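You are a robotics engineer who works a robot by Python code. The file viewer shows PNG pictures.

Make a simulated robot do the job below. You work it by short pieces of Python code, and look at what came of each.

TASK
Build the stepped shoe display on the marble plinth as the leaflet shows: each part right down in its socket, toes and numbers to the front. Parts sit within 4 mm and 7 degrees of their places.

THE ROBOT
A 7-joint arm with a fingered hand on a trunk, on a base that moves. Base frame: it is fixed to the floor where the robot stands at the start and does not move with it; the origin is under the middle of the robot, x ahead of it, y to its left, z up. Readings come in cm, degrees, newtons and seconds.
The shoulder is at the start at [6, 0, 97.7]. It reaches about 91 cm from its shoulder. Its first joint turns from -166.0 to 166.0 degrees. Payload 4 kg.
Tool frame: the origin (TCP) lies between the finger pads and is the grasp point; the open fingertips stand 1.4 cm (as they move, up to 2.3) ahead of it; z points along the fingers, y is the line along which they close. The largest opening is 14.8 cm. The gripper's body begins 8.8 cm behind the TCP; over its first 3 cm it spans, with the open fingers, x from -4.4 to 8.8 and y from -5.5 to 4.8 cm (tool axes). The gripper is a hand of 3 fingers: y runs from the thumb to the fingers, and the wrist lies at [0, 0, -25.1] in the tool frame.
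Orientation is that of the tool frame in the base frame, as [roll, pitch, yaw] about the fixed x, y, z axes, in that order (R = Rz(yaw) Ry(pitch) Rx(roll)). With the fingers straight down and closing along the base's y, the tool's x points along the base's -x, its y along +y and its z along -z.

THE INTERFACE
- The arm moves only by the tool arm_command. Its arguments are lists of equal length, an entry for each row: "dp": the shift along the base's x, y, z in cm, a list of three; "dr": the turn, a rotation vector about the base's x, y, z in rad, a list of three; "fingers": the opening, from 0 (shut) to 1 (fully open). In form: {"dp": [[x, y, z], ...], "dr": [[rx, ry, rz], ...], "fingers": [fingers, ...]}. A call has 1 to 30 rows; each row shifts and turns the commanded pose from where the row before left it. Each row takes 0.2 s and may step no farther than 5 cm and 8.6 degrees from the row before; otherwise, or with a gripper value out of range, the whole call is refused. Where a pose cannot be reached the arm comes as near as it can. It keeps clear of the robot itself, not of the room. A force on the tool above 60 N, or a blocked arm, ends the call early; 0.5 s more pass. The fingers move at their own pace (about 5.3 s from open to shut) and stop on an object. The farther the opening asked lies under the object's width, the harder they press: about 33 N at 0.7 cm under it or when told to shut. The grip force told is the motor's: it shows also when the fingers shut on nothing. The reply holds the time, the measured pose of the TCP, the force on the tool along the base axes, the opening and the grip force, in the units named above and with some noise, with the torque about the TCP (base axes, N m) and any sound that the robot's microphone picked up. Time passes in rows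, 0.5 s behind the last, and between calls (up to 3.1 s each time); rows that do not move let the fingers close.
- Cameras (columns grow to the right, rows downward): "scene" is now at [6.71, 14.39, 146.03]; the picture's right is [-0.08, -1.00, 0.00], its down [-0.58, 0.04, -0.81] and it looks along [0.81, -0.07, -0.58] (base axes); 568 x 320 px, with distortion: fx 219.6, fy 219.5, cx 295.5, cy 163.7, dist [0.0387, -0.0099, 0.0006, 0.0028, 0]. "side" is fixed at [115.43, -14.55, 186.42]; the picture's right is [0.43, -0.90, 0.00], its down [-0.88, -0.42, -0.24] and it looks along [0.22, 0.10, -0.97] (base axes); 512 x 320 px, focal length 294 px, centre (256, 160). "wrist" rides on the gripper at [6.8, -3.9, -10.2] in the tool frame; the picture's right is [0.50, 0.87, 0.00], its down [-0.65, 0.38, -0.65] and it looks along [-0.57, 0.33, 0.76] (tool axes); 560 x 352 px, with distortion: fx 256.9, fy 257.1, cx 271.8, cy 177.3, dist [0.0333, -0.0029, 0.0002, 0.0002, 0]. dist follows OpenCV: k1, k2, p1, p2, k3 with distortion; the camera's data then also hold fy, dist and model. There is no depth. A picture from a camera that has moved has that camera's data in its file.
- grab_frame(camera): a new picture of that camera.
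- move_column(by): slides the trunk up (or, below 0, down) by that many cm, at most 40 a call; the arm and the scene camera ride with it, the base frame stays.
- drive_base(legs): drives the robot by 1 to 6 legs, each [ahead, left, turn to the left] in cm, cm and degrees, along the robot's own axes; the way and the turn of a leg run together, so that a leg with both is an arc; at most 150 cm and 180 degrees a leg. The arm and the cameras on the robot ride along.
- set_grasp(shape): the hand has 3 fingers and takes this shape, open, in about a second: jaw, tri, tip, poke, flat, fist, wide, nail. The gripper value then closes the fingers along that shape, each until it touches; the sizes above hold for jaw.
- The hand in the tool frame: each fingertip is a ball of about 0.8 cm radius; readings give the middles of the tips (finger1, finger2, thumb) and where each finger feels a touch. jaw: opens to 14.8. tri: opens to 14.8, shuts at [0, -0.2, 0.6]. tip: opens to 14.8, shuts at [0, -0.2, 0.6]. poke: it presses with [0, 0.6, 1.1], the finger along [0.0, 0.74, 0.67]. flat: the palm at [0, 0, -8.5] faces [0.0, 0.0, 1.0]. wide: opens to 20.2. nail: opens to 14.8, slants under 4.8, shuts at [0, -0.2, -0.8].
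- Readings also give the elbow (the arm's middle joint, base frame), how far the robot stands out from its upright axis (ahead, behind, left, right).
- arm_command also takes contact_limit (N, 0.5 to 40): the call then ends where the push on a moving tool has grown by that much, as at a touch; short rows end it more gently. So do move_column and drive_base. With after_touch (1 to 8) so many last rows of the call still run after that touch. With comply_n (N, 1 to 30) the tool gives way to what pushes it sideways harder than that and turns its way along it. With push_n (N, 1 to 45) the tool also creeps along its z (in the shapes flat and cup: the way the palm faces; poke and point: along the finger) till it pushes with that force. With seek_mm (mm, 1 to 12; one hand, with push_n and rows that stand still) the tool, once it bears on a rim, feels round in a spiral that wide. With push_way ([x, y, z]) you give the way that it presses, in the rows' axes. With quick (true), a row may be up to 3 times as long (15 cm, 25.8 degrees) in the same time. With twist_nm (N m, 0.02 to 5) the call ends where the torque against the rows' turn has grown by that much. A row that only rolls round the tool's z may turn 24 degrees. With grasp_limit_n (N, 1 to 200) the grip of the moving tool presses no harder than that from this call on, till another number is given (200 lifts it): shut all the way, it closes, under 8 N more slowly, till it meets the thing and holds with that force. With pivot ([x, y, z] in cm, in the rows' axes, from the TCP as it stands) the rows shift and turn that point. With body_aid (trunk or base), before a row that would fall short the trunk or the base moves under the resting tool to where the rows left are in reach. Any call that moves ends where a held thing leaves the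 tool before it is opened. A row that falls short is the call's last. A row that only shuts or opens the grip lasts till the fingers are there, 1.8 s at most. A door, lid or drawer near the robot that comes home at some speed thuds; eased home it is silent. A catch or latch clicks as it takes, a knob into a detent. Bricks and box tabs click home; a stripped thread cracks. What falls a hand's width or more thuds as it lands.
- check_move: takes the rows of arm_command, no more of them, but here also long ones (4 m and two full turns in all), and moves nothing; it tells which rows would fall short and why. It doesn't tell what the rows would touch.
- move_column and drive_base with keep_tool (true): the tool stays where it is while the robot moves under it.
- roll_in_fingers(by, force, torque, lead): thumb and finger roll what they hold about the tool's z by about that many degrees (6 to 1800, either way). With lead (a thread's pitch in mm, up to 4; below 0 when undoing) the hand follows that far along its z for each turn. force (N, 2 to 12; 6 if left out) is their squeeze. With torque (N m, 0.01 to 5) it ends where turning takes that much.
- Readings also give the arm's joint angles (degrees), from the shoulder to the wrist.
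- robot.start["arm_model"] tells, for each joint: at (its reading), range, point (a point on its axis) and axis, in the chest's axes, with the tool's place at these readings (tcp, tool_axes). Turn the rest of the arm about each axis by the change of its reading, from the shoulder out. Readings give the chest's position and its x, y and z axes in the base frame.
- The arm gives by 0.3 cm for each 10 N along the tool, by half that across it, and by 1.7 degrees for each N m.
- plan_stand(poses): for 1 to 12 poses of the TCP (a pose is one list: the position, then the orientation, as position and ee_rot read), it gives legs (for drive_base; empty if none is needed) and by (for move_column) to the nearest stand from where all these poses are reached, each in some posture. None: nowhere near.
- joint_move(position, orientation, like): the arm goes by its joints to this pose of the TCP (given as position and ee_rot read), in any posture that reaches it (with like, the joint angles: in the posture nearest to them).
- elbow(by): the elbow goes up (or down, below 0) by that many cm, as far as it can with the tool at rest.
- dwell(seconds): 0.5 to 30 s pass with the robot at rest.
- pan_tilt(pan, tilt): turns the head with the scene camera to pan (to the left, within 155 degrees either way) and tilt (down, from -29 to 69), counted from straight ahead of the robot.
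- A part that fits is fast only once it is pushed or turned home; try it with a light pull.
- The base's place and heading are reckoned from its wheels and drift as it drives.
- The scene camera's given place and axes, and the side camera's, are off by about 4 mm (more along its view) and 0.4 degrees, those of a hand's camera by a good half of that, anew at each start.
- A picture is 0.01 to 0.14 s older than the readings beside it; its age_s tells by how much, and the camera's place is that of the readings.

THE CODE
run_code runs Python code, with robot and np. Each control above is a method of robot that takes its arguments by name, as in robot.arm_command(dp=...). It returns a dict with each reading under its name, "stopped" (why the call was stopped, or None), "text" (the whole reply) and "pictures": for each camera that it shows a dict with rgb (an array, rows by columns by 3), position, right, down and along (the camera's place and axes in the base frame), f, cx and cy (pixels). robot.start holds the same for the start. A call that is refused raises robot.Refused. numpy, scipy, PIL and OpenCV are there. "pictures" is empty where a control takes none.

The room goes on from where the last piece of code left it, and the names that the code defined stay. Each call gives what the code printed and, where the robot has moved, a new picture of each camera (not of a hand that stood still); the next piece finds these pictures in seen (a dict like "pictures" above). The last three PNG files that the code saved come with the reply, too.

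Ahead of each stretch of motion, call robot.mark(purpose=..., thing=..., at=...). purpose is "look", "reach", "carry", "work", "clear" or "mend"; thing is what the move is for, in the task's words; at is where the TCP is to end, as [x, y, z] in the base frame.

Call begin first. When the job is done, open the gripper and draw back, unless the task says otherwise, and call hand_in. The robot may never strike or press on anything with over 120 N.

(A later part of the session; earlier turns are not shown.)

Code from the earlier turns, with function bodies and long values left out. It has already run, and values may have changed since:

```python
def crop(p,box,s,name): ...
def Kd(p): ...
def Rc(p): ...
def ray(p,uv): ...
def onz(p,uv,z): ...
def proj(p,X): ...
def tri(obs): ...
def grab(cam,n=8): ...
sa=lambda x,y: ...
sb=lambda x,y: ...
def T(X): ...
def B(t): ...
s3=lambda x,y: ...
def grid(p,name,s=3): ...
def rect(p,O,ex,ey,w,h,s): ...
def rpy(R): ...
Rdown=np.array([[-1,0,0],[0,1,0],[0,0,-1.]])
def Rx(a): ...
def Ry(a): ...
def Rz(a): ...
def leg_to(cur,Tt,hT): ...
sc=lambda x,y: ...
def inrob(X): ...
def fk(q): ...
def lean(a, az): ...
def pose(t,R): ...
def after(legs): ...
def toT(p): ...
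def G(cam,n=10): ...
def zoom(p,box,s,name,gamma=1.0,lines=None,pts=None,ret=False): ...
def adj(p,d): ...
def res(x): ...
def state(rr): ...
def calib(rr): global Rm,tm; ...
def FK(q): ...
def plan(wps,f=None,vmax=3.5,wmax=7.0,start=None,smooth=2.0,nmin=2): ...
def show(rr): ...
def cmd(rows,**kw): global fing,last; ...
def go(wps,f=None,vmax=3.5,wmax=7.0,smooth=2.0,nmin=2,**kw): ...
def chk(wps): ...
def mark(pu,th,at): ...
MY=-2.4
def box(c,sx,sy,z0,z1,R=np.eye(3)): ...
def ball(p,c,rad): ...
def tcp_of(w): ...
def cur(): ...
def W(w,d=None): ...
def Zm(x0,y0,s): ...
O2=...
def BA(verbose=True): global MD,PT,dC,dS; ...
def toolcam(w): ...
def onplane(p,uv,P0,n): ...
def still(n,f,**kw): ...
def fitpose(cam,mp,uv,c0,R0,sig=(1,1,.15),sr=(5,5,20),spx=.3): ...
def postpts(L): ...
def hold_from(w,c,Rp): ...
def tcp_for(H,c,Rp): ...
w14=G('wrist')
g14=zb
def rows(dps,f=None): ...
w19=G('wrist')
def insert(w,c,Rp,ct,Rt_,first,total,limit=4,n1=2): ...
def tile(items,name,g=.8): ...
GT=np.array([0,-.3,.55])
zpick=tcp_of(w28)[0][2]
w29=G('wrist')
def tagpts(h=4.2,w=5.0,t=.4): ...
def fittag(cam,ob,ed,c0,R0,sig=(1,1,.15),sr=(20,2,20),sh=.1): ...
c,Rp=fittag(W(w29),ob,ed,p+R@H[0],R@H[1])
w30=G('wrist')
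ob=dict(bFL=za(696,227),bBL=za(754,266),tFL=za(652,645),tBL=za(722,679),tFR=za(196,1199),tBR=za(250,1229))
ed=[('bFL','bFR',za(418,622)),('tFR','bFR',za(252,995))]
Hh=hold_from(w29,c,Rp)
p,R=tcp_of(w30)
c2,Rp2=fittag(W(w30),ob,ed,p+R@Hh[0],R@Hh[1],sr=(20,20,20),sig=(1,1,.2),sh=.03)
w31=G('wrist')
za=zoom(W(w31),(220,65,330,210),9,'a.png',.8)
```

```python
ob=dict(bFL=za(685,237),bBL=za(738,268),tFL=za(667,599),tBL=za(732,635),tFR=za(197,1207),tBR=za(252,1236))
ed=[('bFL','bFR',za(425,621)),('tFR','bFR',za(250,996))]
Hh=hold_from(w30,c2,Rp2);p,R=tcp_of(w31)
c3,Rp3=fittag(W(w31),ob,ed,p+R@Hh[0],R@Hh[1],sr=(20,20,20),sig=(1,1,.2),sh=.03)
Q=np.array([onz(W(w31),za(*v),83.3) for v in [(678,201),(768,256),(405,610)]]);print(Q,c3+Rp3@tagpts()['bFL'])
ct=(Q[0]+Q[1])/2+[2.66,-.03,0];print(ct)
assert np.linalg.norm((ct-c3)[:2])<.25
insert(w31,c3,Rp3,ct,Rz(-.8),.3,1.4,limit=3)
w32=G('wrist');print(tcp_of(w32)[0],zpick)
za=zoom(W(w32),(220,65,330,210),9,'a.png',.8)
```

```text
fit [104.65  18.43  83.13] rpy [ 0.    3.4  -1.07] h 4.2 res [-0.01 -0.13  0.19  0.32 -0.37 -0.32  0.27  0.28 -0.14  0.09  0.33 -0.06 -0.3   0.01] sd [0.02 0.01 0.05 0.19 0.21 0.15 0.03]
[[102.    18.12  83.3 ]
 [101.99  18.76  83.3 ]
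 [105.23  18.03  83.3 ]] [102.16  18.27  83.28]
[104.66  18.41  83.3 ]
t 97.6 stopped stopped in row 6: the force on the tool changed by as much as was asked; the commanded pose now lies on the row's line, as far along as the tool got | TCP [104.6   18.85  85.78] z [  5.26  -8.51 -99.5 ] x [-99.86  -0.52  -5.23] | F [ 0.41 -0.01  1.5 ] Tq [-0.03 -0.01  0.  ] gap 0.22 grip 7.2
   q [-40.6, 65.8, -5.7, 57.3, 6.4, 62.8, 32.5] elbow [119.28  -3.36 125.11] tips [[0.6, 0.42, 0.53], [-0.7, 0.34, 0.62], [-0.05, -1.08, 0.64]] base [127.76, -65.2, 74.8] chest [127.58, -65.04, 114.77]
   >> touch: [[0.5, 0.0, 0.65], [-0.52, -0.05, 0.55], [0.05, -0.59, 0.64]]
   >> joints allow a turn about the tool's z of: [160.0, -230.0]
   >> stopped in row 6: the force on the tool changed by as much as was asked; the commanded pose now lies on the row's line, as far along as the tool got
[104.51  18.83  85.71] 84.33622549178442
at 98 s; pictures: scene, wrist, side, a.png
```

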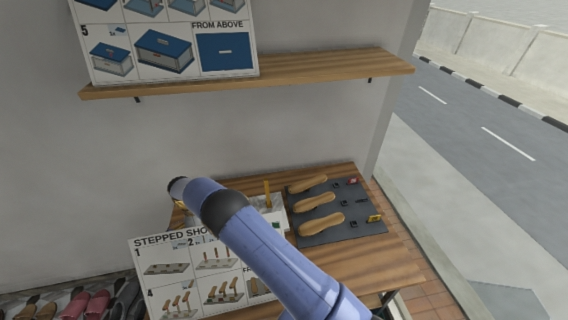

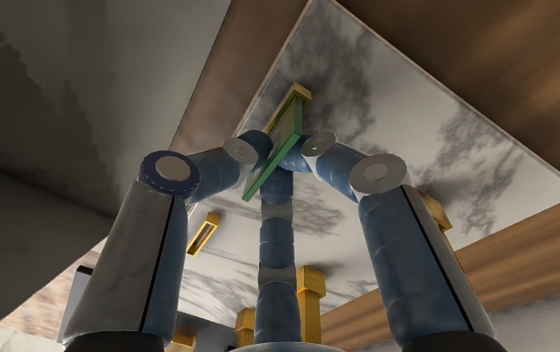

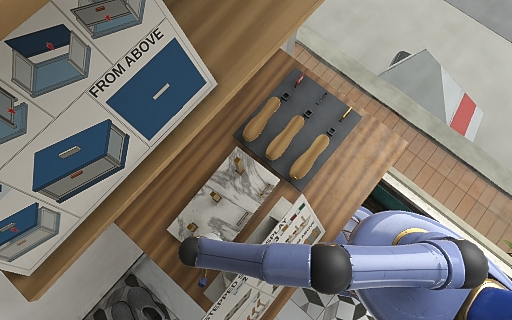

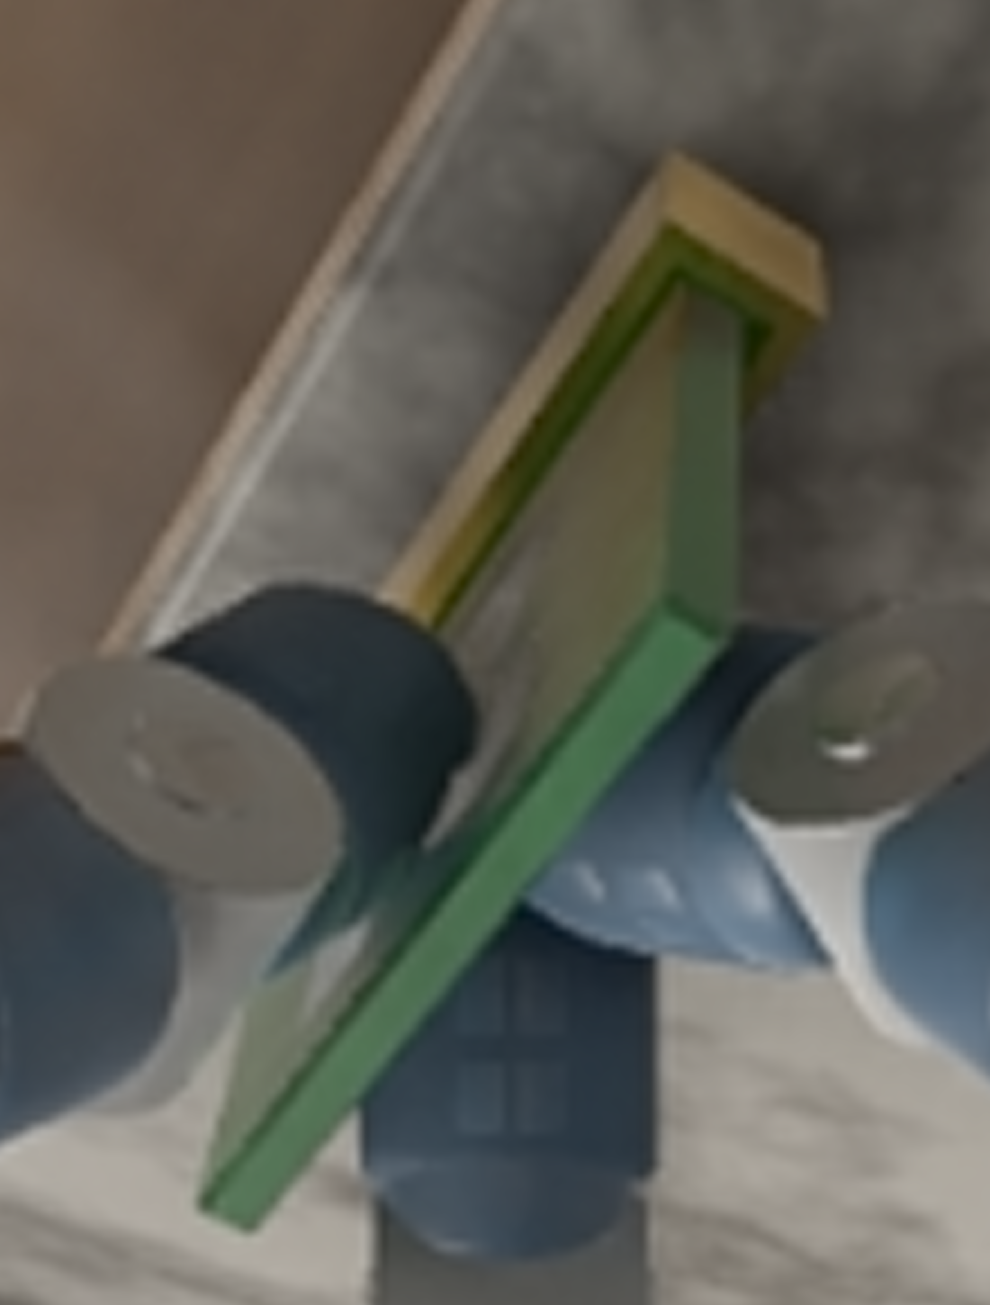

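```python
cR=np.array([172.1,33.85,80.7])
for a,b in [(15,0),(20,0),(25,0),(15,3),(20,3),(25,3),(10,6),(15,6),(20,5)]:
    Ra=Rz(MY)@Ry(-a)@Rx(b)@Rdown;t_=cR+[0,0,3.15]-Ra@GT
    wr=t_-25.1*Ra[:,2]
    print(a,b,wr,np.linalg.norm(wr-[139.05,-28.6,114.8]),end=' ');chk([([130,20,95],Ra),(t_+[0,0,5],Ra),(t_,Ra)])
```

```text
15 0 [165.48  34.43 108.63] 68.62318706785838 would fall short: row 2, 3 (row 2: the arm is stretched; short by 3.1 cm and 0.0 degrees; no clear posture reaches the last pose from here; it does with the base 10.0 cm ahead and 0.0 to the left; it does with the tool turned by [28.0, -8.0, 8.0] degrees about the base axes; with body_aid the robot looks for a place from which the rows are in reach)
fingertips at the last pose, as now bent (base frame): [[175.1, -4.9, 83.8], [176.4, -5.3, 84.1], [175.4, -6.6, 83.8]]
20 0 [163.35  34.52 107.95] 67.9780429961857 would fall short: row 2, 3 (row 2: the arm is stretched; short by 2.1 cm and 0.0 degrees; no clear posture reaches the last pose from here; it does with the base 10.0 cm ahead and 0.0 to the left; it does with the tool turned by [27.0, -8.0, 10.0] degrees about the base axes; with body_aid the robot looks for a place from which the rows are in reach)
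fingertips at the last pose, as now bent (base frame): [[175.2, -5.0, 83.8], [176.4, -5.3, 84.1], [175.4, -6.6, 83.8]]
25 0 [161.28  34.6  107.1 ] 67.44109970838319 would fall short: row 2, 3 (row 2: the arm is stretched; short by 1.0 cm and 0.0 degrees; no clear posture reaches the last pose from here; it does with the base 10.0 cm ahead and 0.0 to the left; it does with the tool turned by [13.0, -4.0, 6.0] degrees about the base axes; with body_aid the robot looks for a place from which the rows are in reach)
fingertips at the last pose, as now bent (base frame): [[175.2, -4.9, 83.7], [176.3, -5.3, 84.2], [175.4, -6.6, 83.8]]
15 3 [165.43  33.09 108.61] 67.37449007583967 would fall short: row 2, 3 (row 2: the arm is stretched; short by 1.1 cm and 0.0 degrees; no clear posture reaches the last pose from here; it does with the base 10.0 cm ahead and 0.0 to the left; it does with the tool turned by [28.0, -8.0, 8.0] degrees about the base axes; with body_aid the robot looks for a place from which the rows are in reach)
fingertips at the last pose, as now bent (base frame): [[175.1, -4.9, 83.9], [176.4, -5.3, 84.1], [175.4, -6.6, 83.8]]
20 3 [163.3   33.18 107.93] 66.71777327357539 would fall short: row 3 (row 3: the arm is stretched; short by 2.0 cm and 0.0 degrees; no clear posture reaches the last pose from here; it does with the base 10.0 cm ahead and 0.0 to the left; it does with the tool turned by [14.0, -4.0, 5.0] degrees about the base axes; with body_aid the robot looks for a place from which the rows are in reach)
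fingertips at the last pose, as now bent (base frame): [[175.1, -4.9, 83.8], [176.4, -5.3, 84.2], [175.4, -6.6, 83.8]]
25 3 [161.23  33.26 107.08] 66.17102093990961 every row is in reach
fingertips at the last pose, as now bent (base frame): [[175.2, -4.9, 83.8], [176.3, -5.3, 84.2], [175.4, -6.6, 83.8]]
10 6 [167.57  31.66 109.  ] 66.91492207830296 would fall short: row 3 (row 3: the arm is stretched; short by 4.9 cm and 0.0 degrees; no clear posture reaches the last pose from here; it does with the base 10.0 cm ahead and 0.0 to the left; it does with the tool turned by [14.0, -4.0, 3.0] degrees about the base axes; with body_aid the robot looks for a place from which the rows are in reach)
fingertips at the last pose, as now bent (base frame): [[175.1, -5.0, 83.9], [176.4, -5.3, 84.1], [175.4, -6.5, 83.7]]
15 6 [165.4   31.75 108.52] 66.14508846813744 every row is in reach
fingertips at the last pose, as now bent (base frame): [[175.1, -4.9, 83.9], [176.4, -5.3, 84.1], [175.4, -6.5, 83.7]]
20 5 [163.28  32.28 107.89] 65.88891395513379 every row is in reach
fingertips at the last pose, as now bent (base frame): [[175.1, -4.9, 83.8], [176.3, -5.3, 84.2], [175.4, -6.6, 83.7]]
at 98 s; pictures: scene, wrist, side
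```

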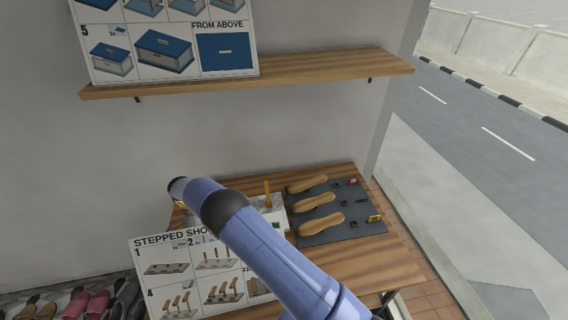

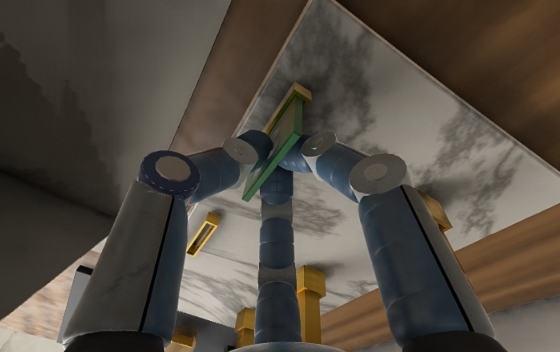

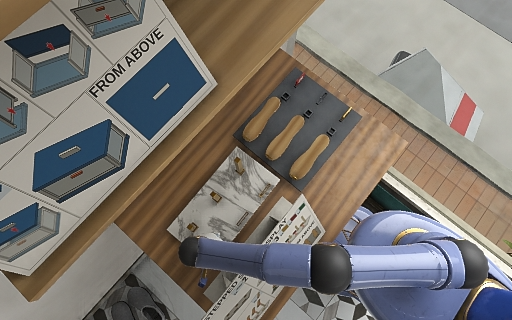

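```python
Rg=Rz(MY)@Ry(-20)@Rx(6)@Rdown;tg=cR+[0,0,3.15]-Rg@GT
p,R=cur()
mark("clear","green number 24",p+[0,0,5])
still(1,3.2/14.8)
mark("reach","red number 26",tg)
go([(p+[0,0,5.0],R),([112,20.3,92],Rdown),([140,20.8,94],Rdown),([160,29,95],Rg),(tg+[-1.5,-.5,7.0],Rg),(tg+[0,0,3.8],Rg)],vmax=3.0,smooth=1.2)
w33=G('wrist');print(tcp_of(w33)[0])
za=zoom(W(w33),(215,60,335,190),9,'a.png',.8,lines=[(box(cR,5,.4,0,4.2,Rz(MY)),(0,255,255))])
```

```text
t 98.9 stopped None | TCP [104.59  18.86  85.75] z [  5.26  -8.51 -99.5 ] x [-99.86  -0.52  -5.23] | F [-0.22  0.05 -0.3 ] Tq [-0.01  0.01 -0.01] gap 3.19 grip 0.2
   q [-40.6, 65.8, -5.7, 57.3, 6.4, 62.7, 32.5] elbow [119.28  -3.36 125.11] tips [[2.03, 1.21, 0.56], [-2.12, 1.16, 0.57], [0.01, -2.33, 0.63]] base [127.76, -65.2, 74.8] chest [127.57, -65.03, 114.78]
   >> mean force: [0.16, 0.12, 0.47]
   >> joints allow a turn about the tool's z of: [160.0, -230.0]
t 105.1 stopped None | TCP [172.01  34.11  88.23] z [ 34.09   8.34 -93.64] x [-94.01   3.94 -33.87] | F [ 0.55 -0.18  0.1 ] Tq [ 0.   -0.01  0.01] gap 3.2 grip 0.1
   q [16.0, 77.4, -13.9, 31.9, -3.9, 59.5, -16.6] elbow [150.52   2.98 118.73] tips [[2.03, 1.21, 0.56], [-2.12, 1.16, 0.57], [0.01, -2.33, 0.63]] base [127.76, -65.2, 74.8] chest [127.6, -65.03, 114.78]
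   >> joints allow a turn about the tool's z of: [200.0, -160.0]
[171.99  34.03  88.16]
at 105 s; pictures: scene, wrist, side, a.png
```

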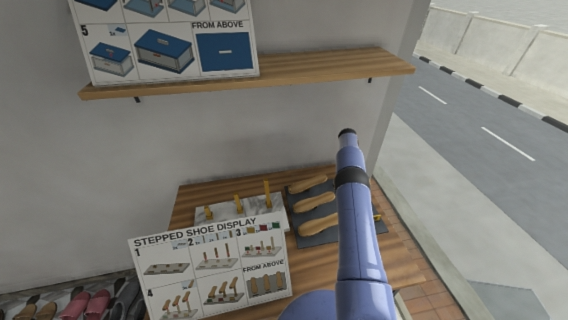

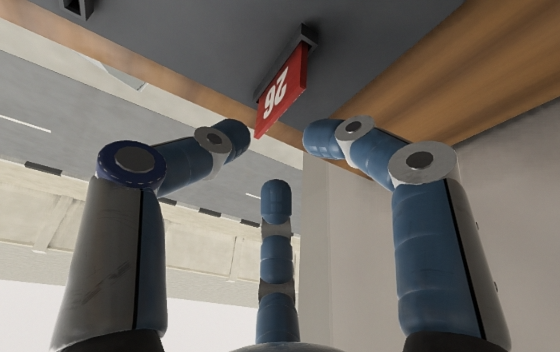

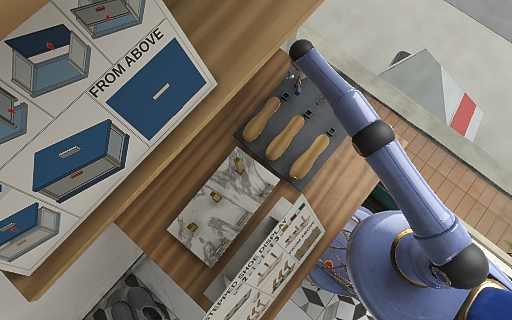

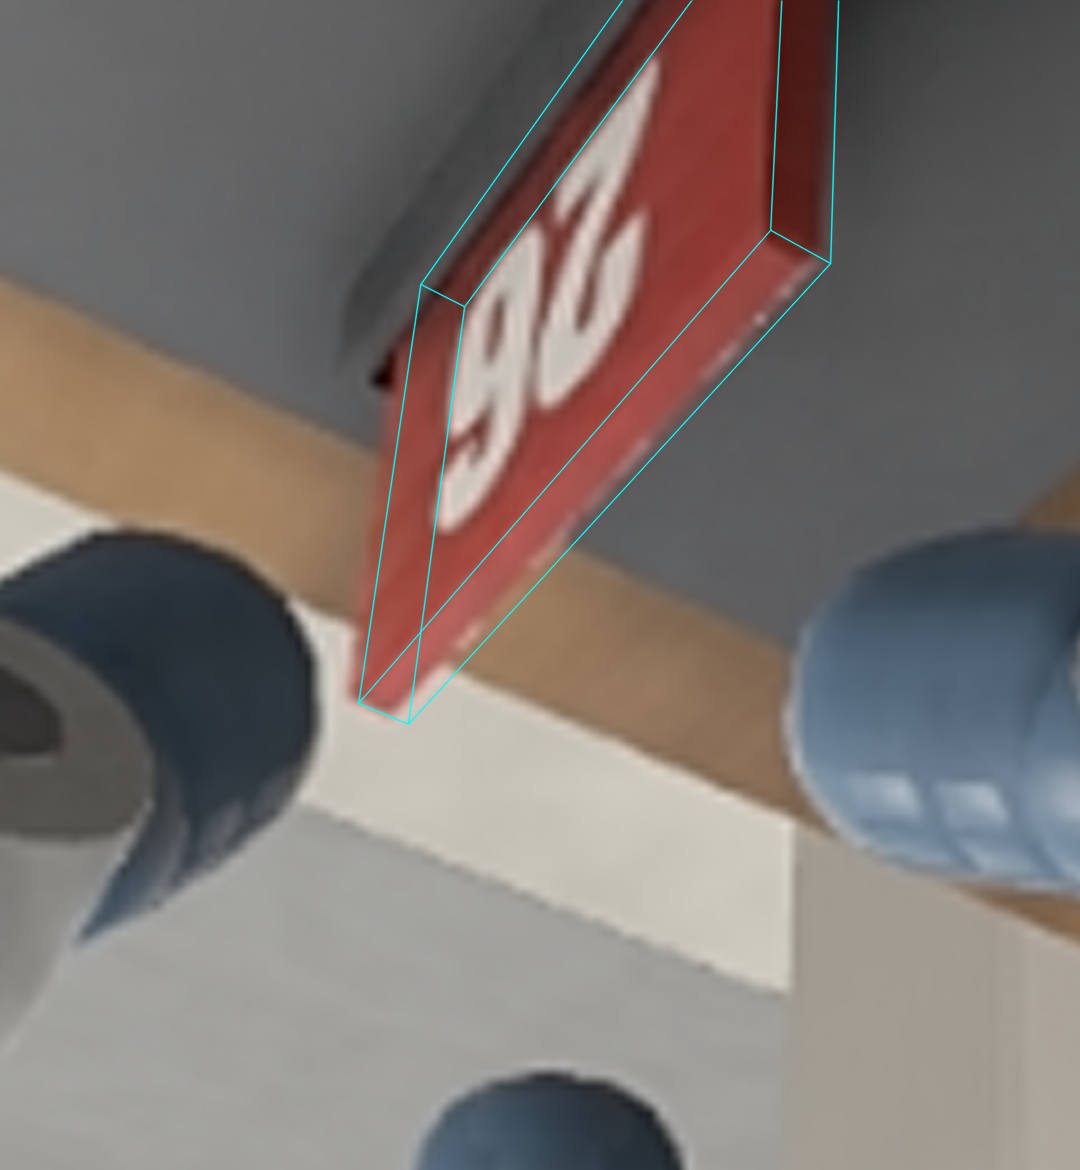

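```python
cR=np.array([172.12,33.78,80.7]);tg=cR+[0,0,3.1]-Rg@GT
go([(tg,Rg)],vmax=1.8)
w34=G('wrist');print(tg,tcp_of(w34)[0])
still(2,0.0,grasp_limit_n=7)
w35=G('wrist')
Lb=[(box(cR,5,.4,0,4.2,Rz(MY)),(0,255,255))]
za=tile([(W(w),(220,55,330,210),7,Lb) for w in (w34,w35)],'a.png')
```

```text
t 107.2 stopped None | TCP [172.1   34.03  84.5 ] z [ 34.95   9.74 -93.19] x [-93.69   4.25 -34.69] | F [0.37 0.6  0.6 ] Tq [0.01 0.01 0.  ] gap 3.2 grip 0.1
   q [15.8, 80.3, -14.1, 33.0, -4.2, 54.7, -15.4] elbow [150.54   3.16 116.97] tips [[2.03, 1.21, 0.56], [-2.12, 1.16, 0.57], [0.01, -2.33, 0.63]] base [127.76, -65.2, 74.8] chest [127.6, -65.03, 114.78]
   >> joints allow a turn about the tool's z of: [200.0, -160.0]
[171.93  34.03  84.34] [172.1   34.11  84.43]
t 109.2 stopped None | TCP [172.12  33.99  84.49] z [ 34.95   9.57 -93.2 ] x [-93.69   4.25 -34.69] | F [-0.59 -0.55  0.1 ] Tq [-0.04  0.02  0.  ] gap 0.57 grip 7.0
   q [15.8, 80.4, -14.2, 33.0, -4.2, 54.8, -15.3] elbow [150.41   3.19 117.26] tips [[0.84, 0.59, 0.4], [-0.66, 0.49, 0.49], [0.01, -0.98, 0.62]] base [127.76, -65.2, 74.8] chest [127.6, -65.04, 114.78]
   >> mean force: [0.14, -0.27, -0.03]
   >> touch: [[0.59, -0.01, 0.43], [-0.44, 0.13, 0.49], [0.08, -0.52, 0.62]]
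   >> joints allow a turn about the tool's z of: [200.0, -160.0]
at 109 s; pictures: scene, wrist, side, a.png
```

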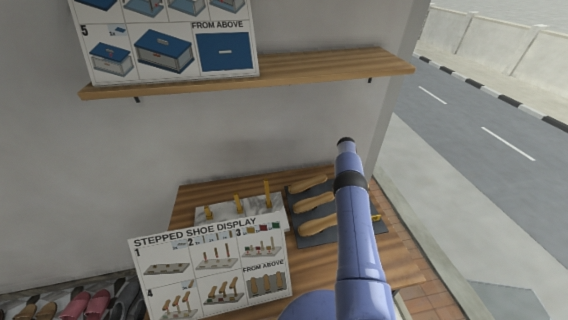

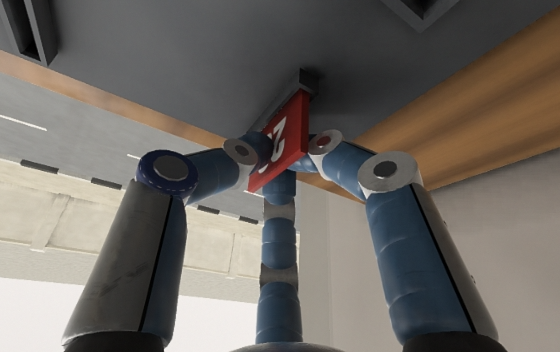

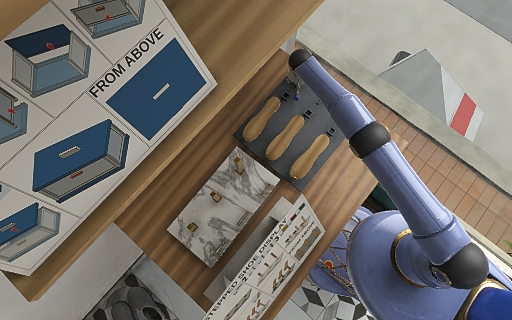

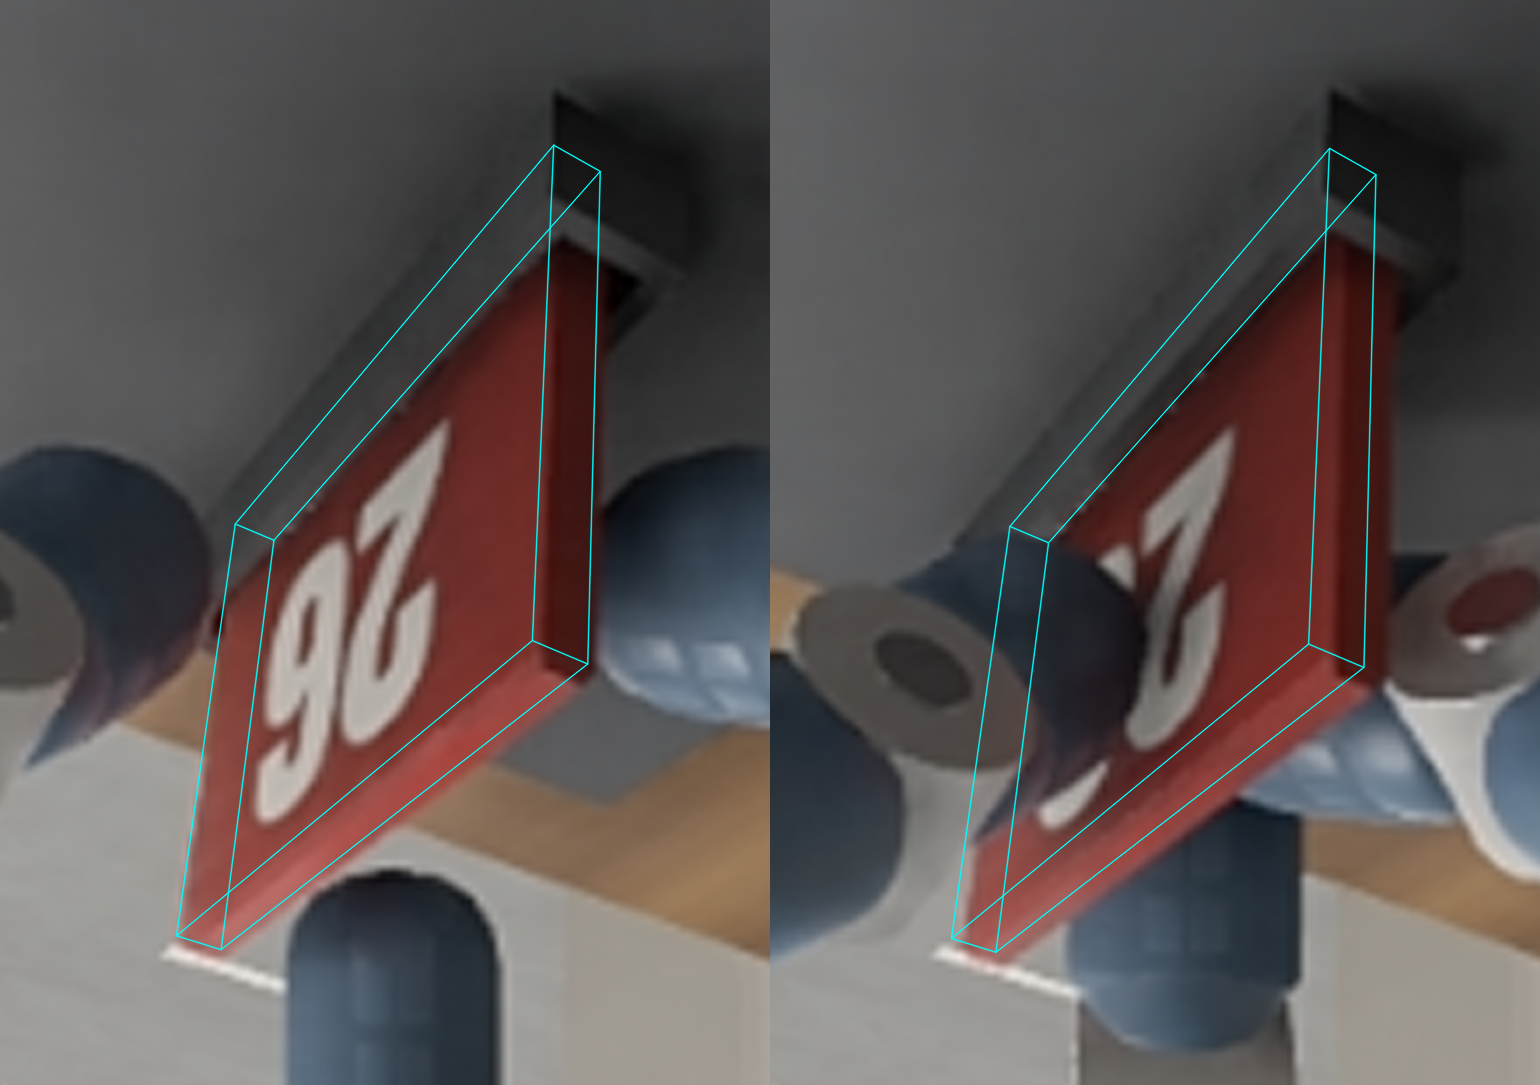

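```python
H=hold_from(w35,cR+[0,.1,0.05],Rz(MY));zpick=tcp_of(w35)[0][2]
mark("carry","red number 26",[116.8,18.6,85.9])
p,R=cur()
go([(p+[0,0,3],R),(p+[-.6,-.6,7],R)],vmax=2.0,smooth=1.0)
w36=G('wrist');p,R=tcp_of(w36);print(p)
za=zoom(W(w36),(220,65,330,210),9,'a.png',.8)
```

```text
t 110.8 stopped None | TCP [171.4   33.65  91.66] z [ 34.93   9.81 -93.19] x [-93.7    4.09 -34.69] | F [-0.07  0.29 -0.8 ] Tq [0. 0. 0.] gap 0.51 grip 7.0
   q [14.4, 69.8, -14.2, 42.0, -4.6, 56.2, -16.5] elbow [149.32   2.52 123.1 ] tips [[0.84, 0.59, 0.4], [-0.52, 0.66, 0.56], [0.01, -0.98, 0.62]] base [127.76, -65.2, 74.8] chest [127.59, -65.03, 114.78]
   >> touch: [[0.54, 0.18, 0.59], [-0.34, 0.09, 0.42], [-0.03, -0.36, 0.56]]
   >> joints allow a turn about the tool's z of: [200.0, -170.0]
[171.27  33.61  91.55]
at 111 s; pictures: scene, wrist, side, a.png
```

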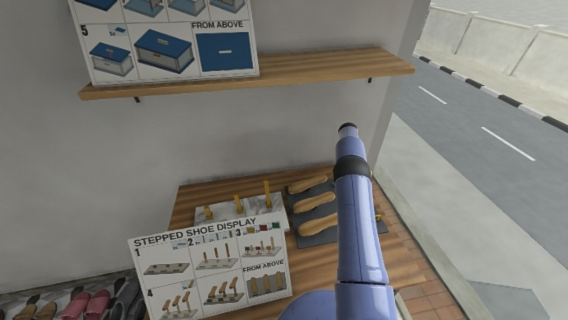

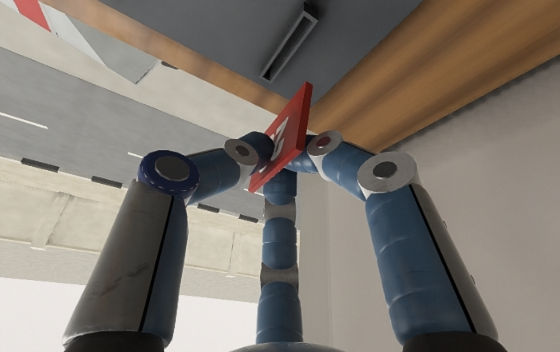

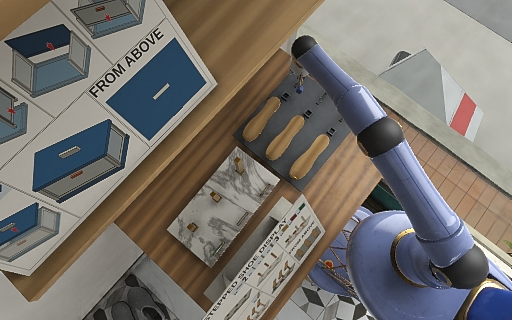

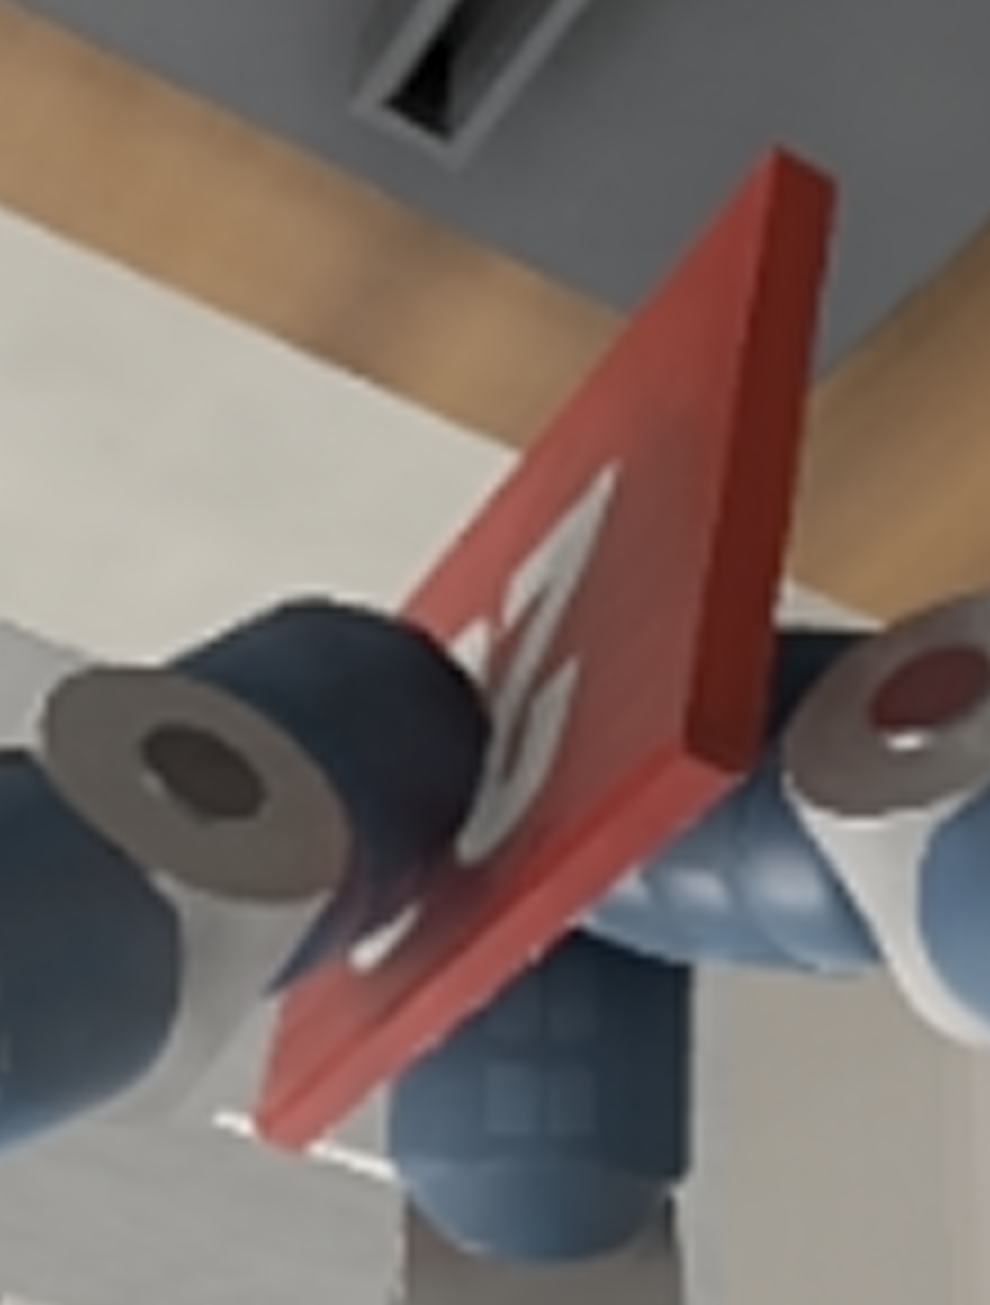

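```python
ob=dict(bFL=za(779,142),bBL=za(838,180),tFL=za(682,748),tBL=za(751,776),tFR=za(253,1134),tBR=za(303,1153))
ed=[('bFL','bFR',za(397,612)),('tFR','bFR',za(277,1000))]
c,Rp=fittag(W(w36),ob,ed,p+R@H[0],R@H[1],sr=(20,20,20),sig=(1,1,.2),sh=.03)
H=hold_from(w36,c,Rp)
tg,Rt=tcp_for(H,[116.95,18.35,84.2],Rz(-.8));print(tg,Rt[:,2])
assert Rt[1,2]<.14
go([([166,28,95.5],Rt),([152,21.5,95],Rt),([138,20.6,93.5],Rt),([123,20,91],Rt),(tg+[.5,0.1,1.2],Rt),(tg,Rt)],vmax=3.0,smooth=1.2)
w37=G('wrist');print(tcp_of(w37)[0])
za=zoom(W(w37),(220,55,330,200),9,'a.png',.8)
```

```text
fit [171.28  33.81  87.95] rpy [ 6.44 -0.14 -0.24] h 4.2 res [-0.    0.17  0.08  0.01 -0.27 -0.52  0.18  0.42 -0.51 -0.22  0.27  0.24 -0.44 -0.61] sd [0.04 0.03 0.05 0.19 0.2  0.17 0.03]
[116.96  18.56  87.79] [ 0.34 -0.01 -0.94]
t 115.8 stopped None | TCP [117.02  18.54  87.78] z [ 34.52  -1.35 -93.84] x [-93.85   0.82 -34.53] | F [ 0.5 -0.4  0.5] Tq [-0.01 -0.01  0.03] gap 0.51 grip 7.3
   q [-44.0, 57.8, -15.1, 75.0, -4.4, 59.9, 35.8] elbow [119.48  -5.6  129.77] tips [[0.84, 0.59, 0.4], [-0.52, 0.66, 0.56], [0.01, -0.98, 0.62]] base [127.76, -65.2, 74.8] chest [127.57, -65.03, 114.75]
   >> touch: [[0.48, 0.24, 0.55], [-0.25, 0.2, 0.5], [0.0, -0.46, 0.61]]
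   >> joints allow a turn about the tool's z of: [170.0, -240.0]
[116.85  18.41  87.83]
at 116 s; pictures: scene, wrist, side, a.png
```

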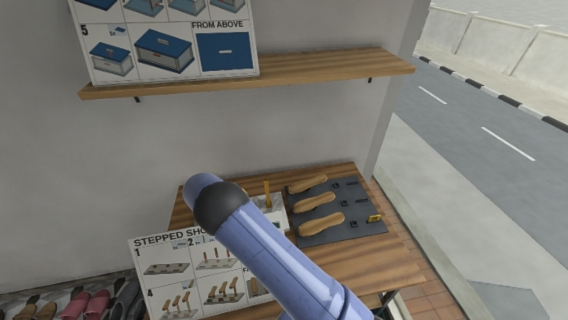

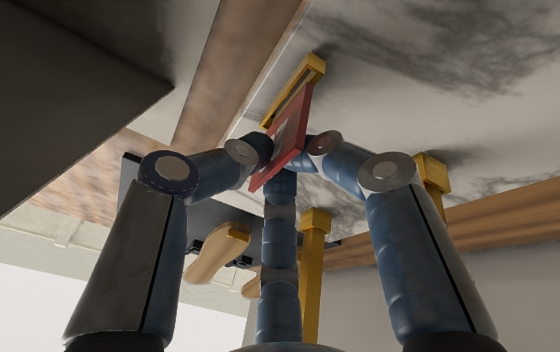

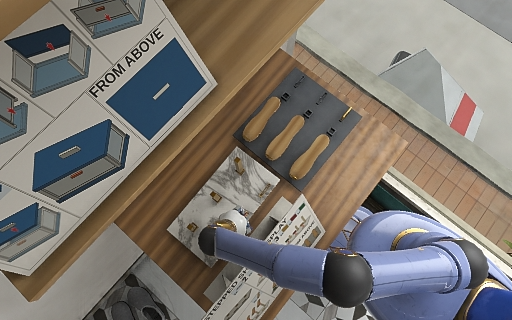

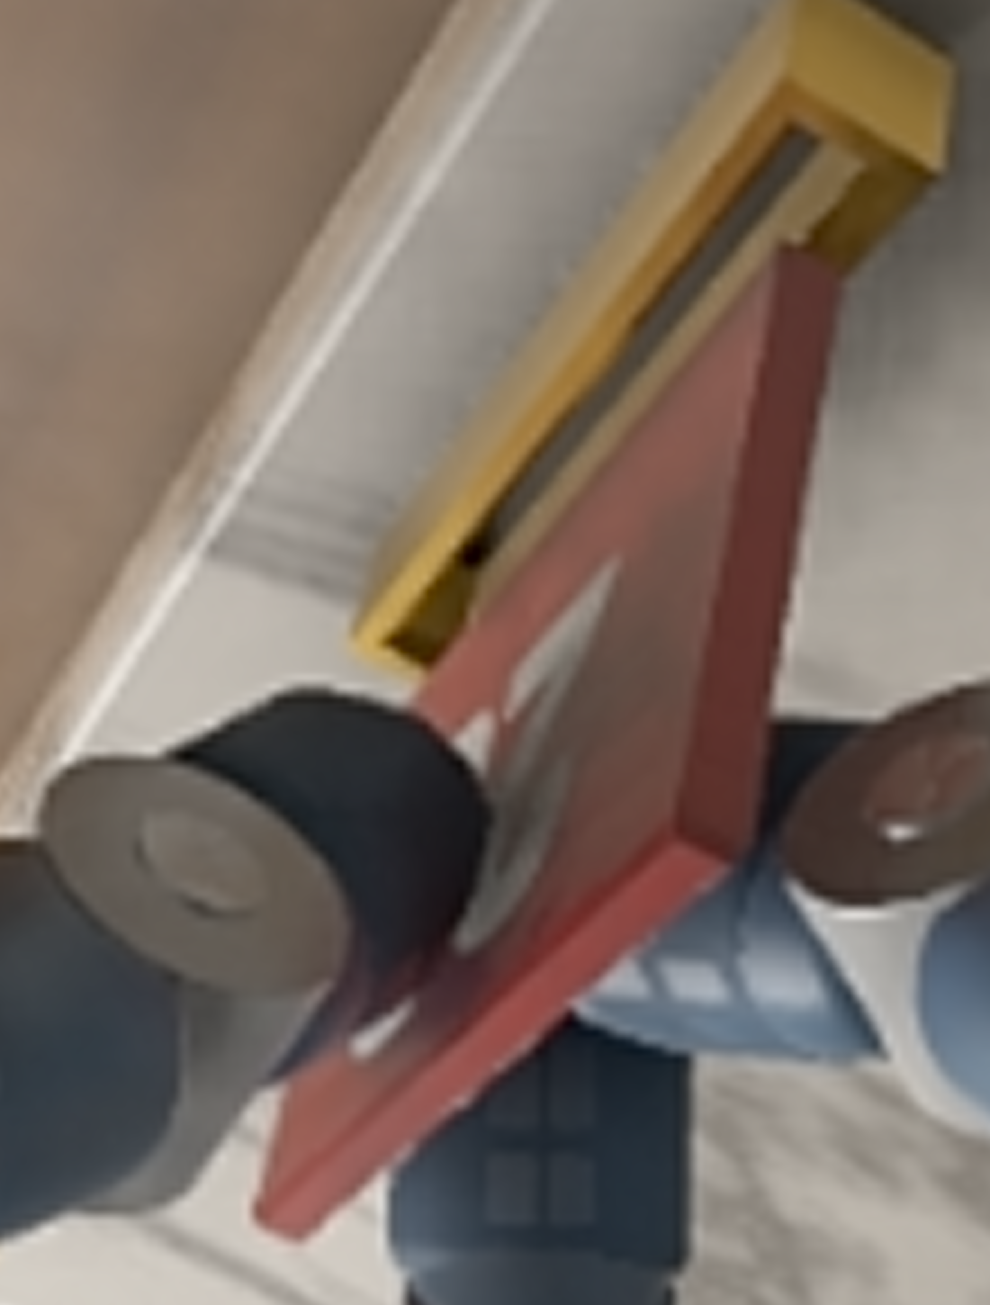

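```python
ob=dict(bFL=za(782,240),bBL=za(842,277),tFL=za(676,836),tBL=za(746,865),tFR=za(249,1222),tBR=za(301,1244))
ed=[('bFL','bFR',za(407,705)),('tFR','bFR',za(277,1090))]
p,R=tcp_of(w37)
c,Rp=fittag(W(w37),ob,ed,p+R@H[0],R@H[1],sr=(20,20,20),sig=(1,1,.2),sh=.03)
for z in (83.2,83.35,83.5):
    Q=np.array([onz(W(w37),za(*v),z) for v in [(786,120),(884,168),(380,640),(786,76),(943,172),(346,642)]]);print(z,Q[:,:2].ravel(),(Q[1]+Q[2])/2,(Q[4]+Q[5])/2,Q[2]-Q[0],Q[5]-Q[3])
print(tri([(W(w37),za(380,640)),(W(w19),O2['s2FR']['w19'])]))
```

```text
fit [116.88  18.25  84.23] rpy [ 0.79 -0.14 -0.59] h 4.2 res [ 0.14  0.12  0.08  0.12 -0.25 -0.55  0.06  0.39 -0.32 -0.03  0.2   0.18 -0.62 -0.62] sd [0.04 0.02 0.05 0.19 0.2  0.16 0.03]
83.2 [114.41  17.98 114.35  18.61 119.74  17.92 114.19  17.82 114.18  18.9  119.93  17.72] [117.04  18.27  83.2 ] [117.05  18.31  83.2 ] [ 5.33 -0.05  0.  ] [ 5.74 -0.1   0.  ]
83.35 [114.32  17.93 114.25  18.56 119.58  17.88 114.09  17.78 114.08  18.84 119.77  17.68] [116.92  18.22  83.35] [116.93  18.26  83.35] [ 5.27 -0.05  0.  ] [ 5.67 -0.1   0.  ]
83.5 [114.22  17.89 114.16  18.5  119.42  17.84 114.    17.74 113.99  18.79 119.6   17.64] [116.79  18.17  83.5 ] [116.8   18.21  83.5 ] [ 5.2  -0.05  0.  ] [ 5.6 -0.1  0. ]
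(array([119.49,  17.89,  83.36]), [array([ 0.7, -0.5]), array([-0.1,  0.6])])
at 116 s; pictures: none, as the robot has not moved
```

```python
cmd(rows([[.05,0,-.45],[0,0,-.4]]),contact_limit=3)
w38=G('wrist');print(tcp_of(w38)[0])
za=zoom(W(w38),(220,55,330,200),9,'a.png',.8)
```

```text
t 116.6 stopped None | TCP [117.16  18.42  86.91] z [ 34.52  -1.17 -93.85] x [-93.85   0.82 -34.53] | F [ 0.13  0.34 -1.1 ] Tq [-0.03  0.01 -0.01] gap 0.51 grip 7.0
   q [-43.9, 58.5, -15.0, 75.3, -4.4, 58.9, 35.9] elbow [119.66  -5.51 129.27] tips [[0.84, 0.59, 0.4], [-0.52, 0.66, 0.56], [0.01, -0.98, 0.62]] base [127.76, -65.2, 74.8] chest [127.57, -65.02, 114.75]
   >> touch: [[0.58, 0.2, 0.55], [-0.23, 0.16, 0.53], [-0.03, -0.42, 0.62]]
   >> joints allow a turn about the tool's z of: [170.0, -240.0]
[117.06  18.63  86.77]
at 117 s; pictures: scene, wrist, side, a.png
```

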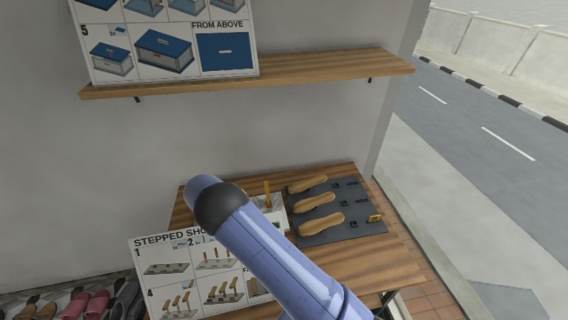

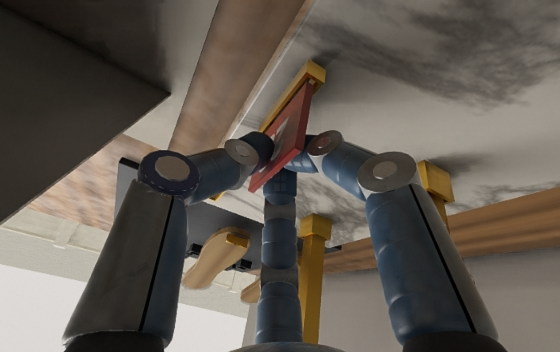

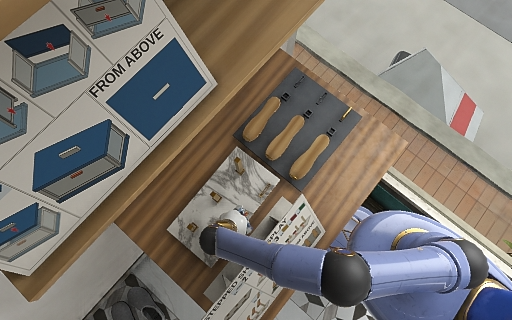

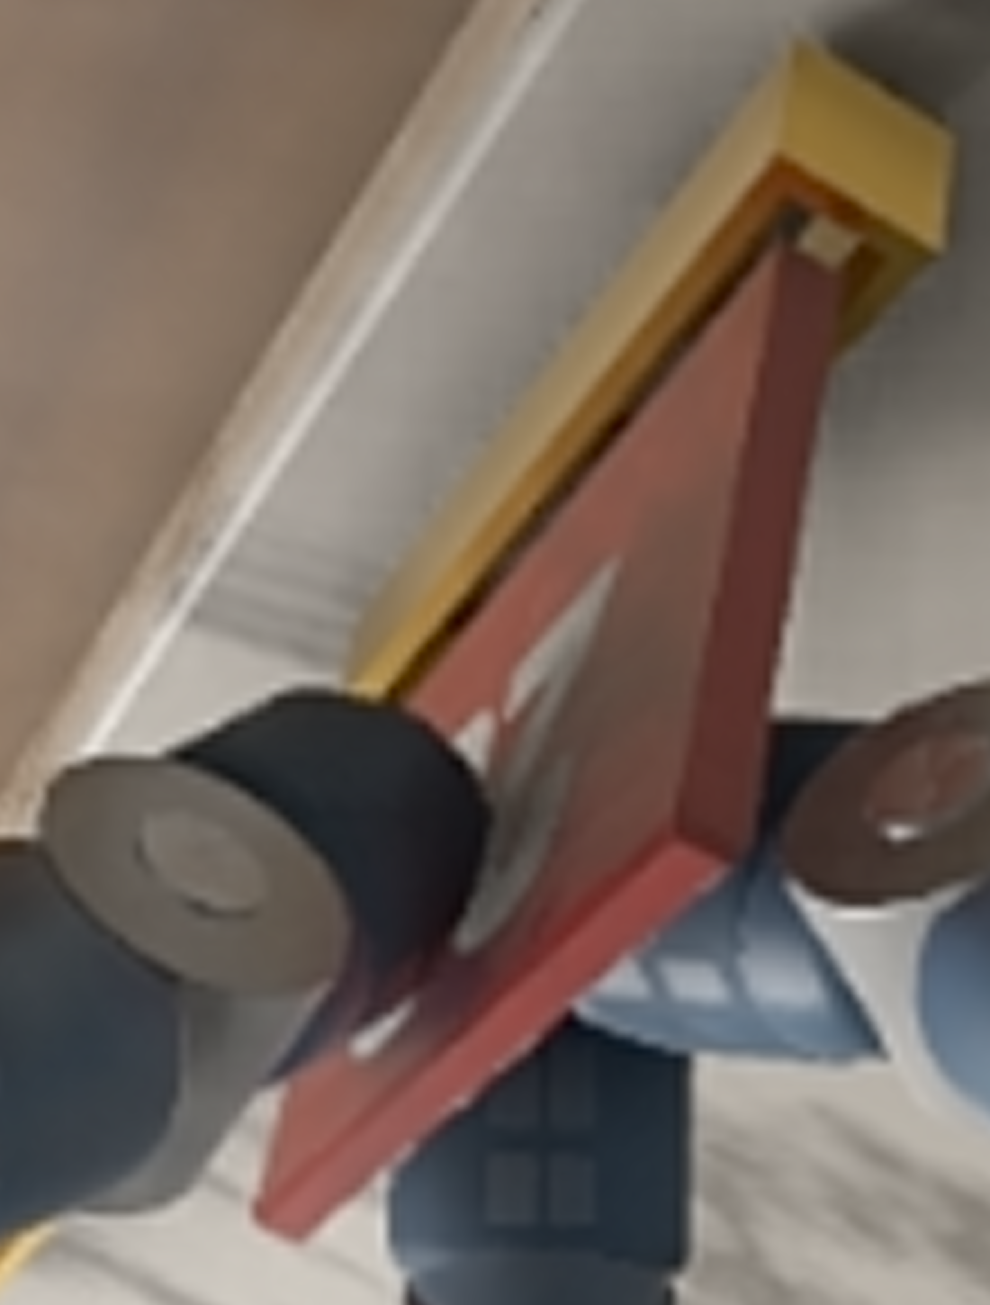

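```python
cmd(rows([[-.04,0,-.25]]+[[0,0,-.25]]*5),contact_limit=3)
w39=G('wrist');print(tcp_of(w39)[0],zpick)
za=zoom(W(w39),(220,55,330,200),7,'a.png',.8)
```

```text
t 117.8 stopped stopped in row 4: the force on the tool changed by as much as was asked; the commanded pose now lies on the row's line, as far along as the tool got | TCP [117.2   18.41  86.55] z [ 34.52  -1.17 -93.85] x [-93.85   0.82 -34.53] | F [0.76 0.69 0.1 ] Tq [ 0.   -0.01  0.  ] gap 0.47 grip 7.5
   q [-43.8, 59.0, -14.9, 75.2, -4.3, 58.5, 36.0] elbow [119.32  -5.18 129.38] tips [[0.64, 0.6, 0.32], [-0.54, 0.48, 0.46], [0.01, -0.98, 0.62]] base [127.76, -65.2, 74.8] chest [127.58, -65.03, 114.75]
   >> touch: [[0.54, 0.18, 0.56], [-0.25, 0.24, 0.48], [0.03, -0.36, 0.59]]
   >> joints allow a turn about the tool's z of: [170.0, -240.0]
   >> stopped in row 4: the force on the tool changed by as much as was asked; the commanded pose now lies on the row's line, as far along as the tool got
[117.12  18.55  86.57] 84.41157705587135
at 118 s; pictures: scene, wrist, side, a.png
```

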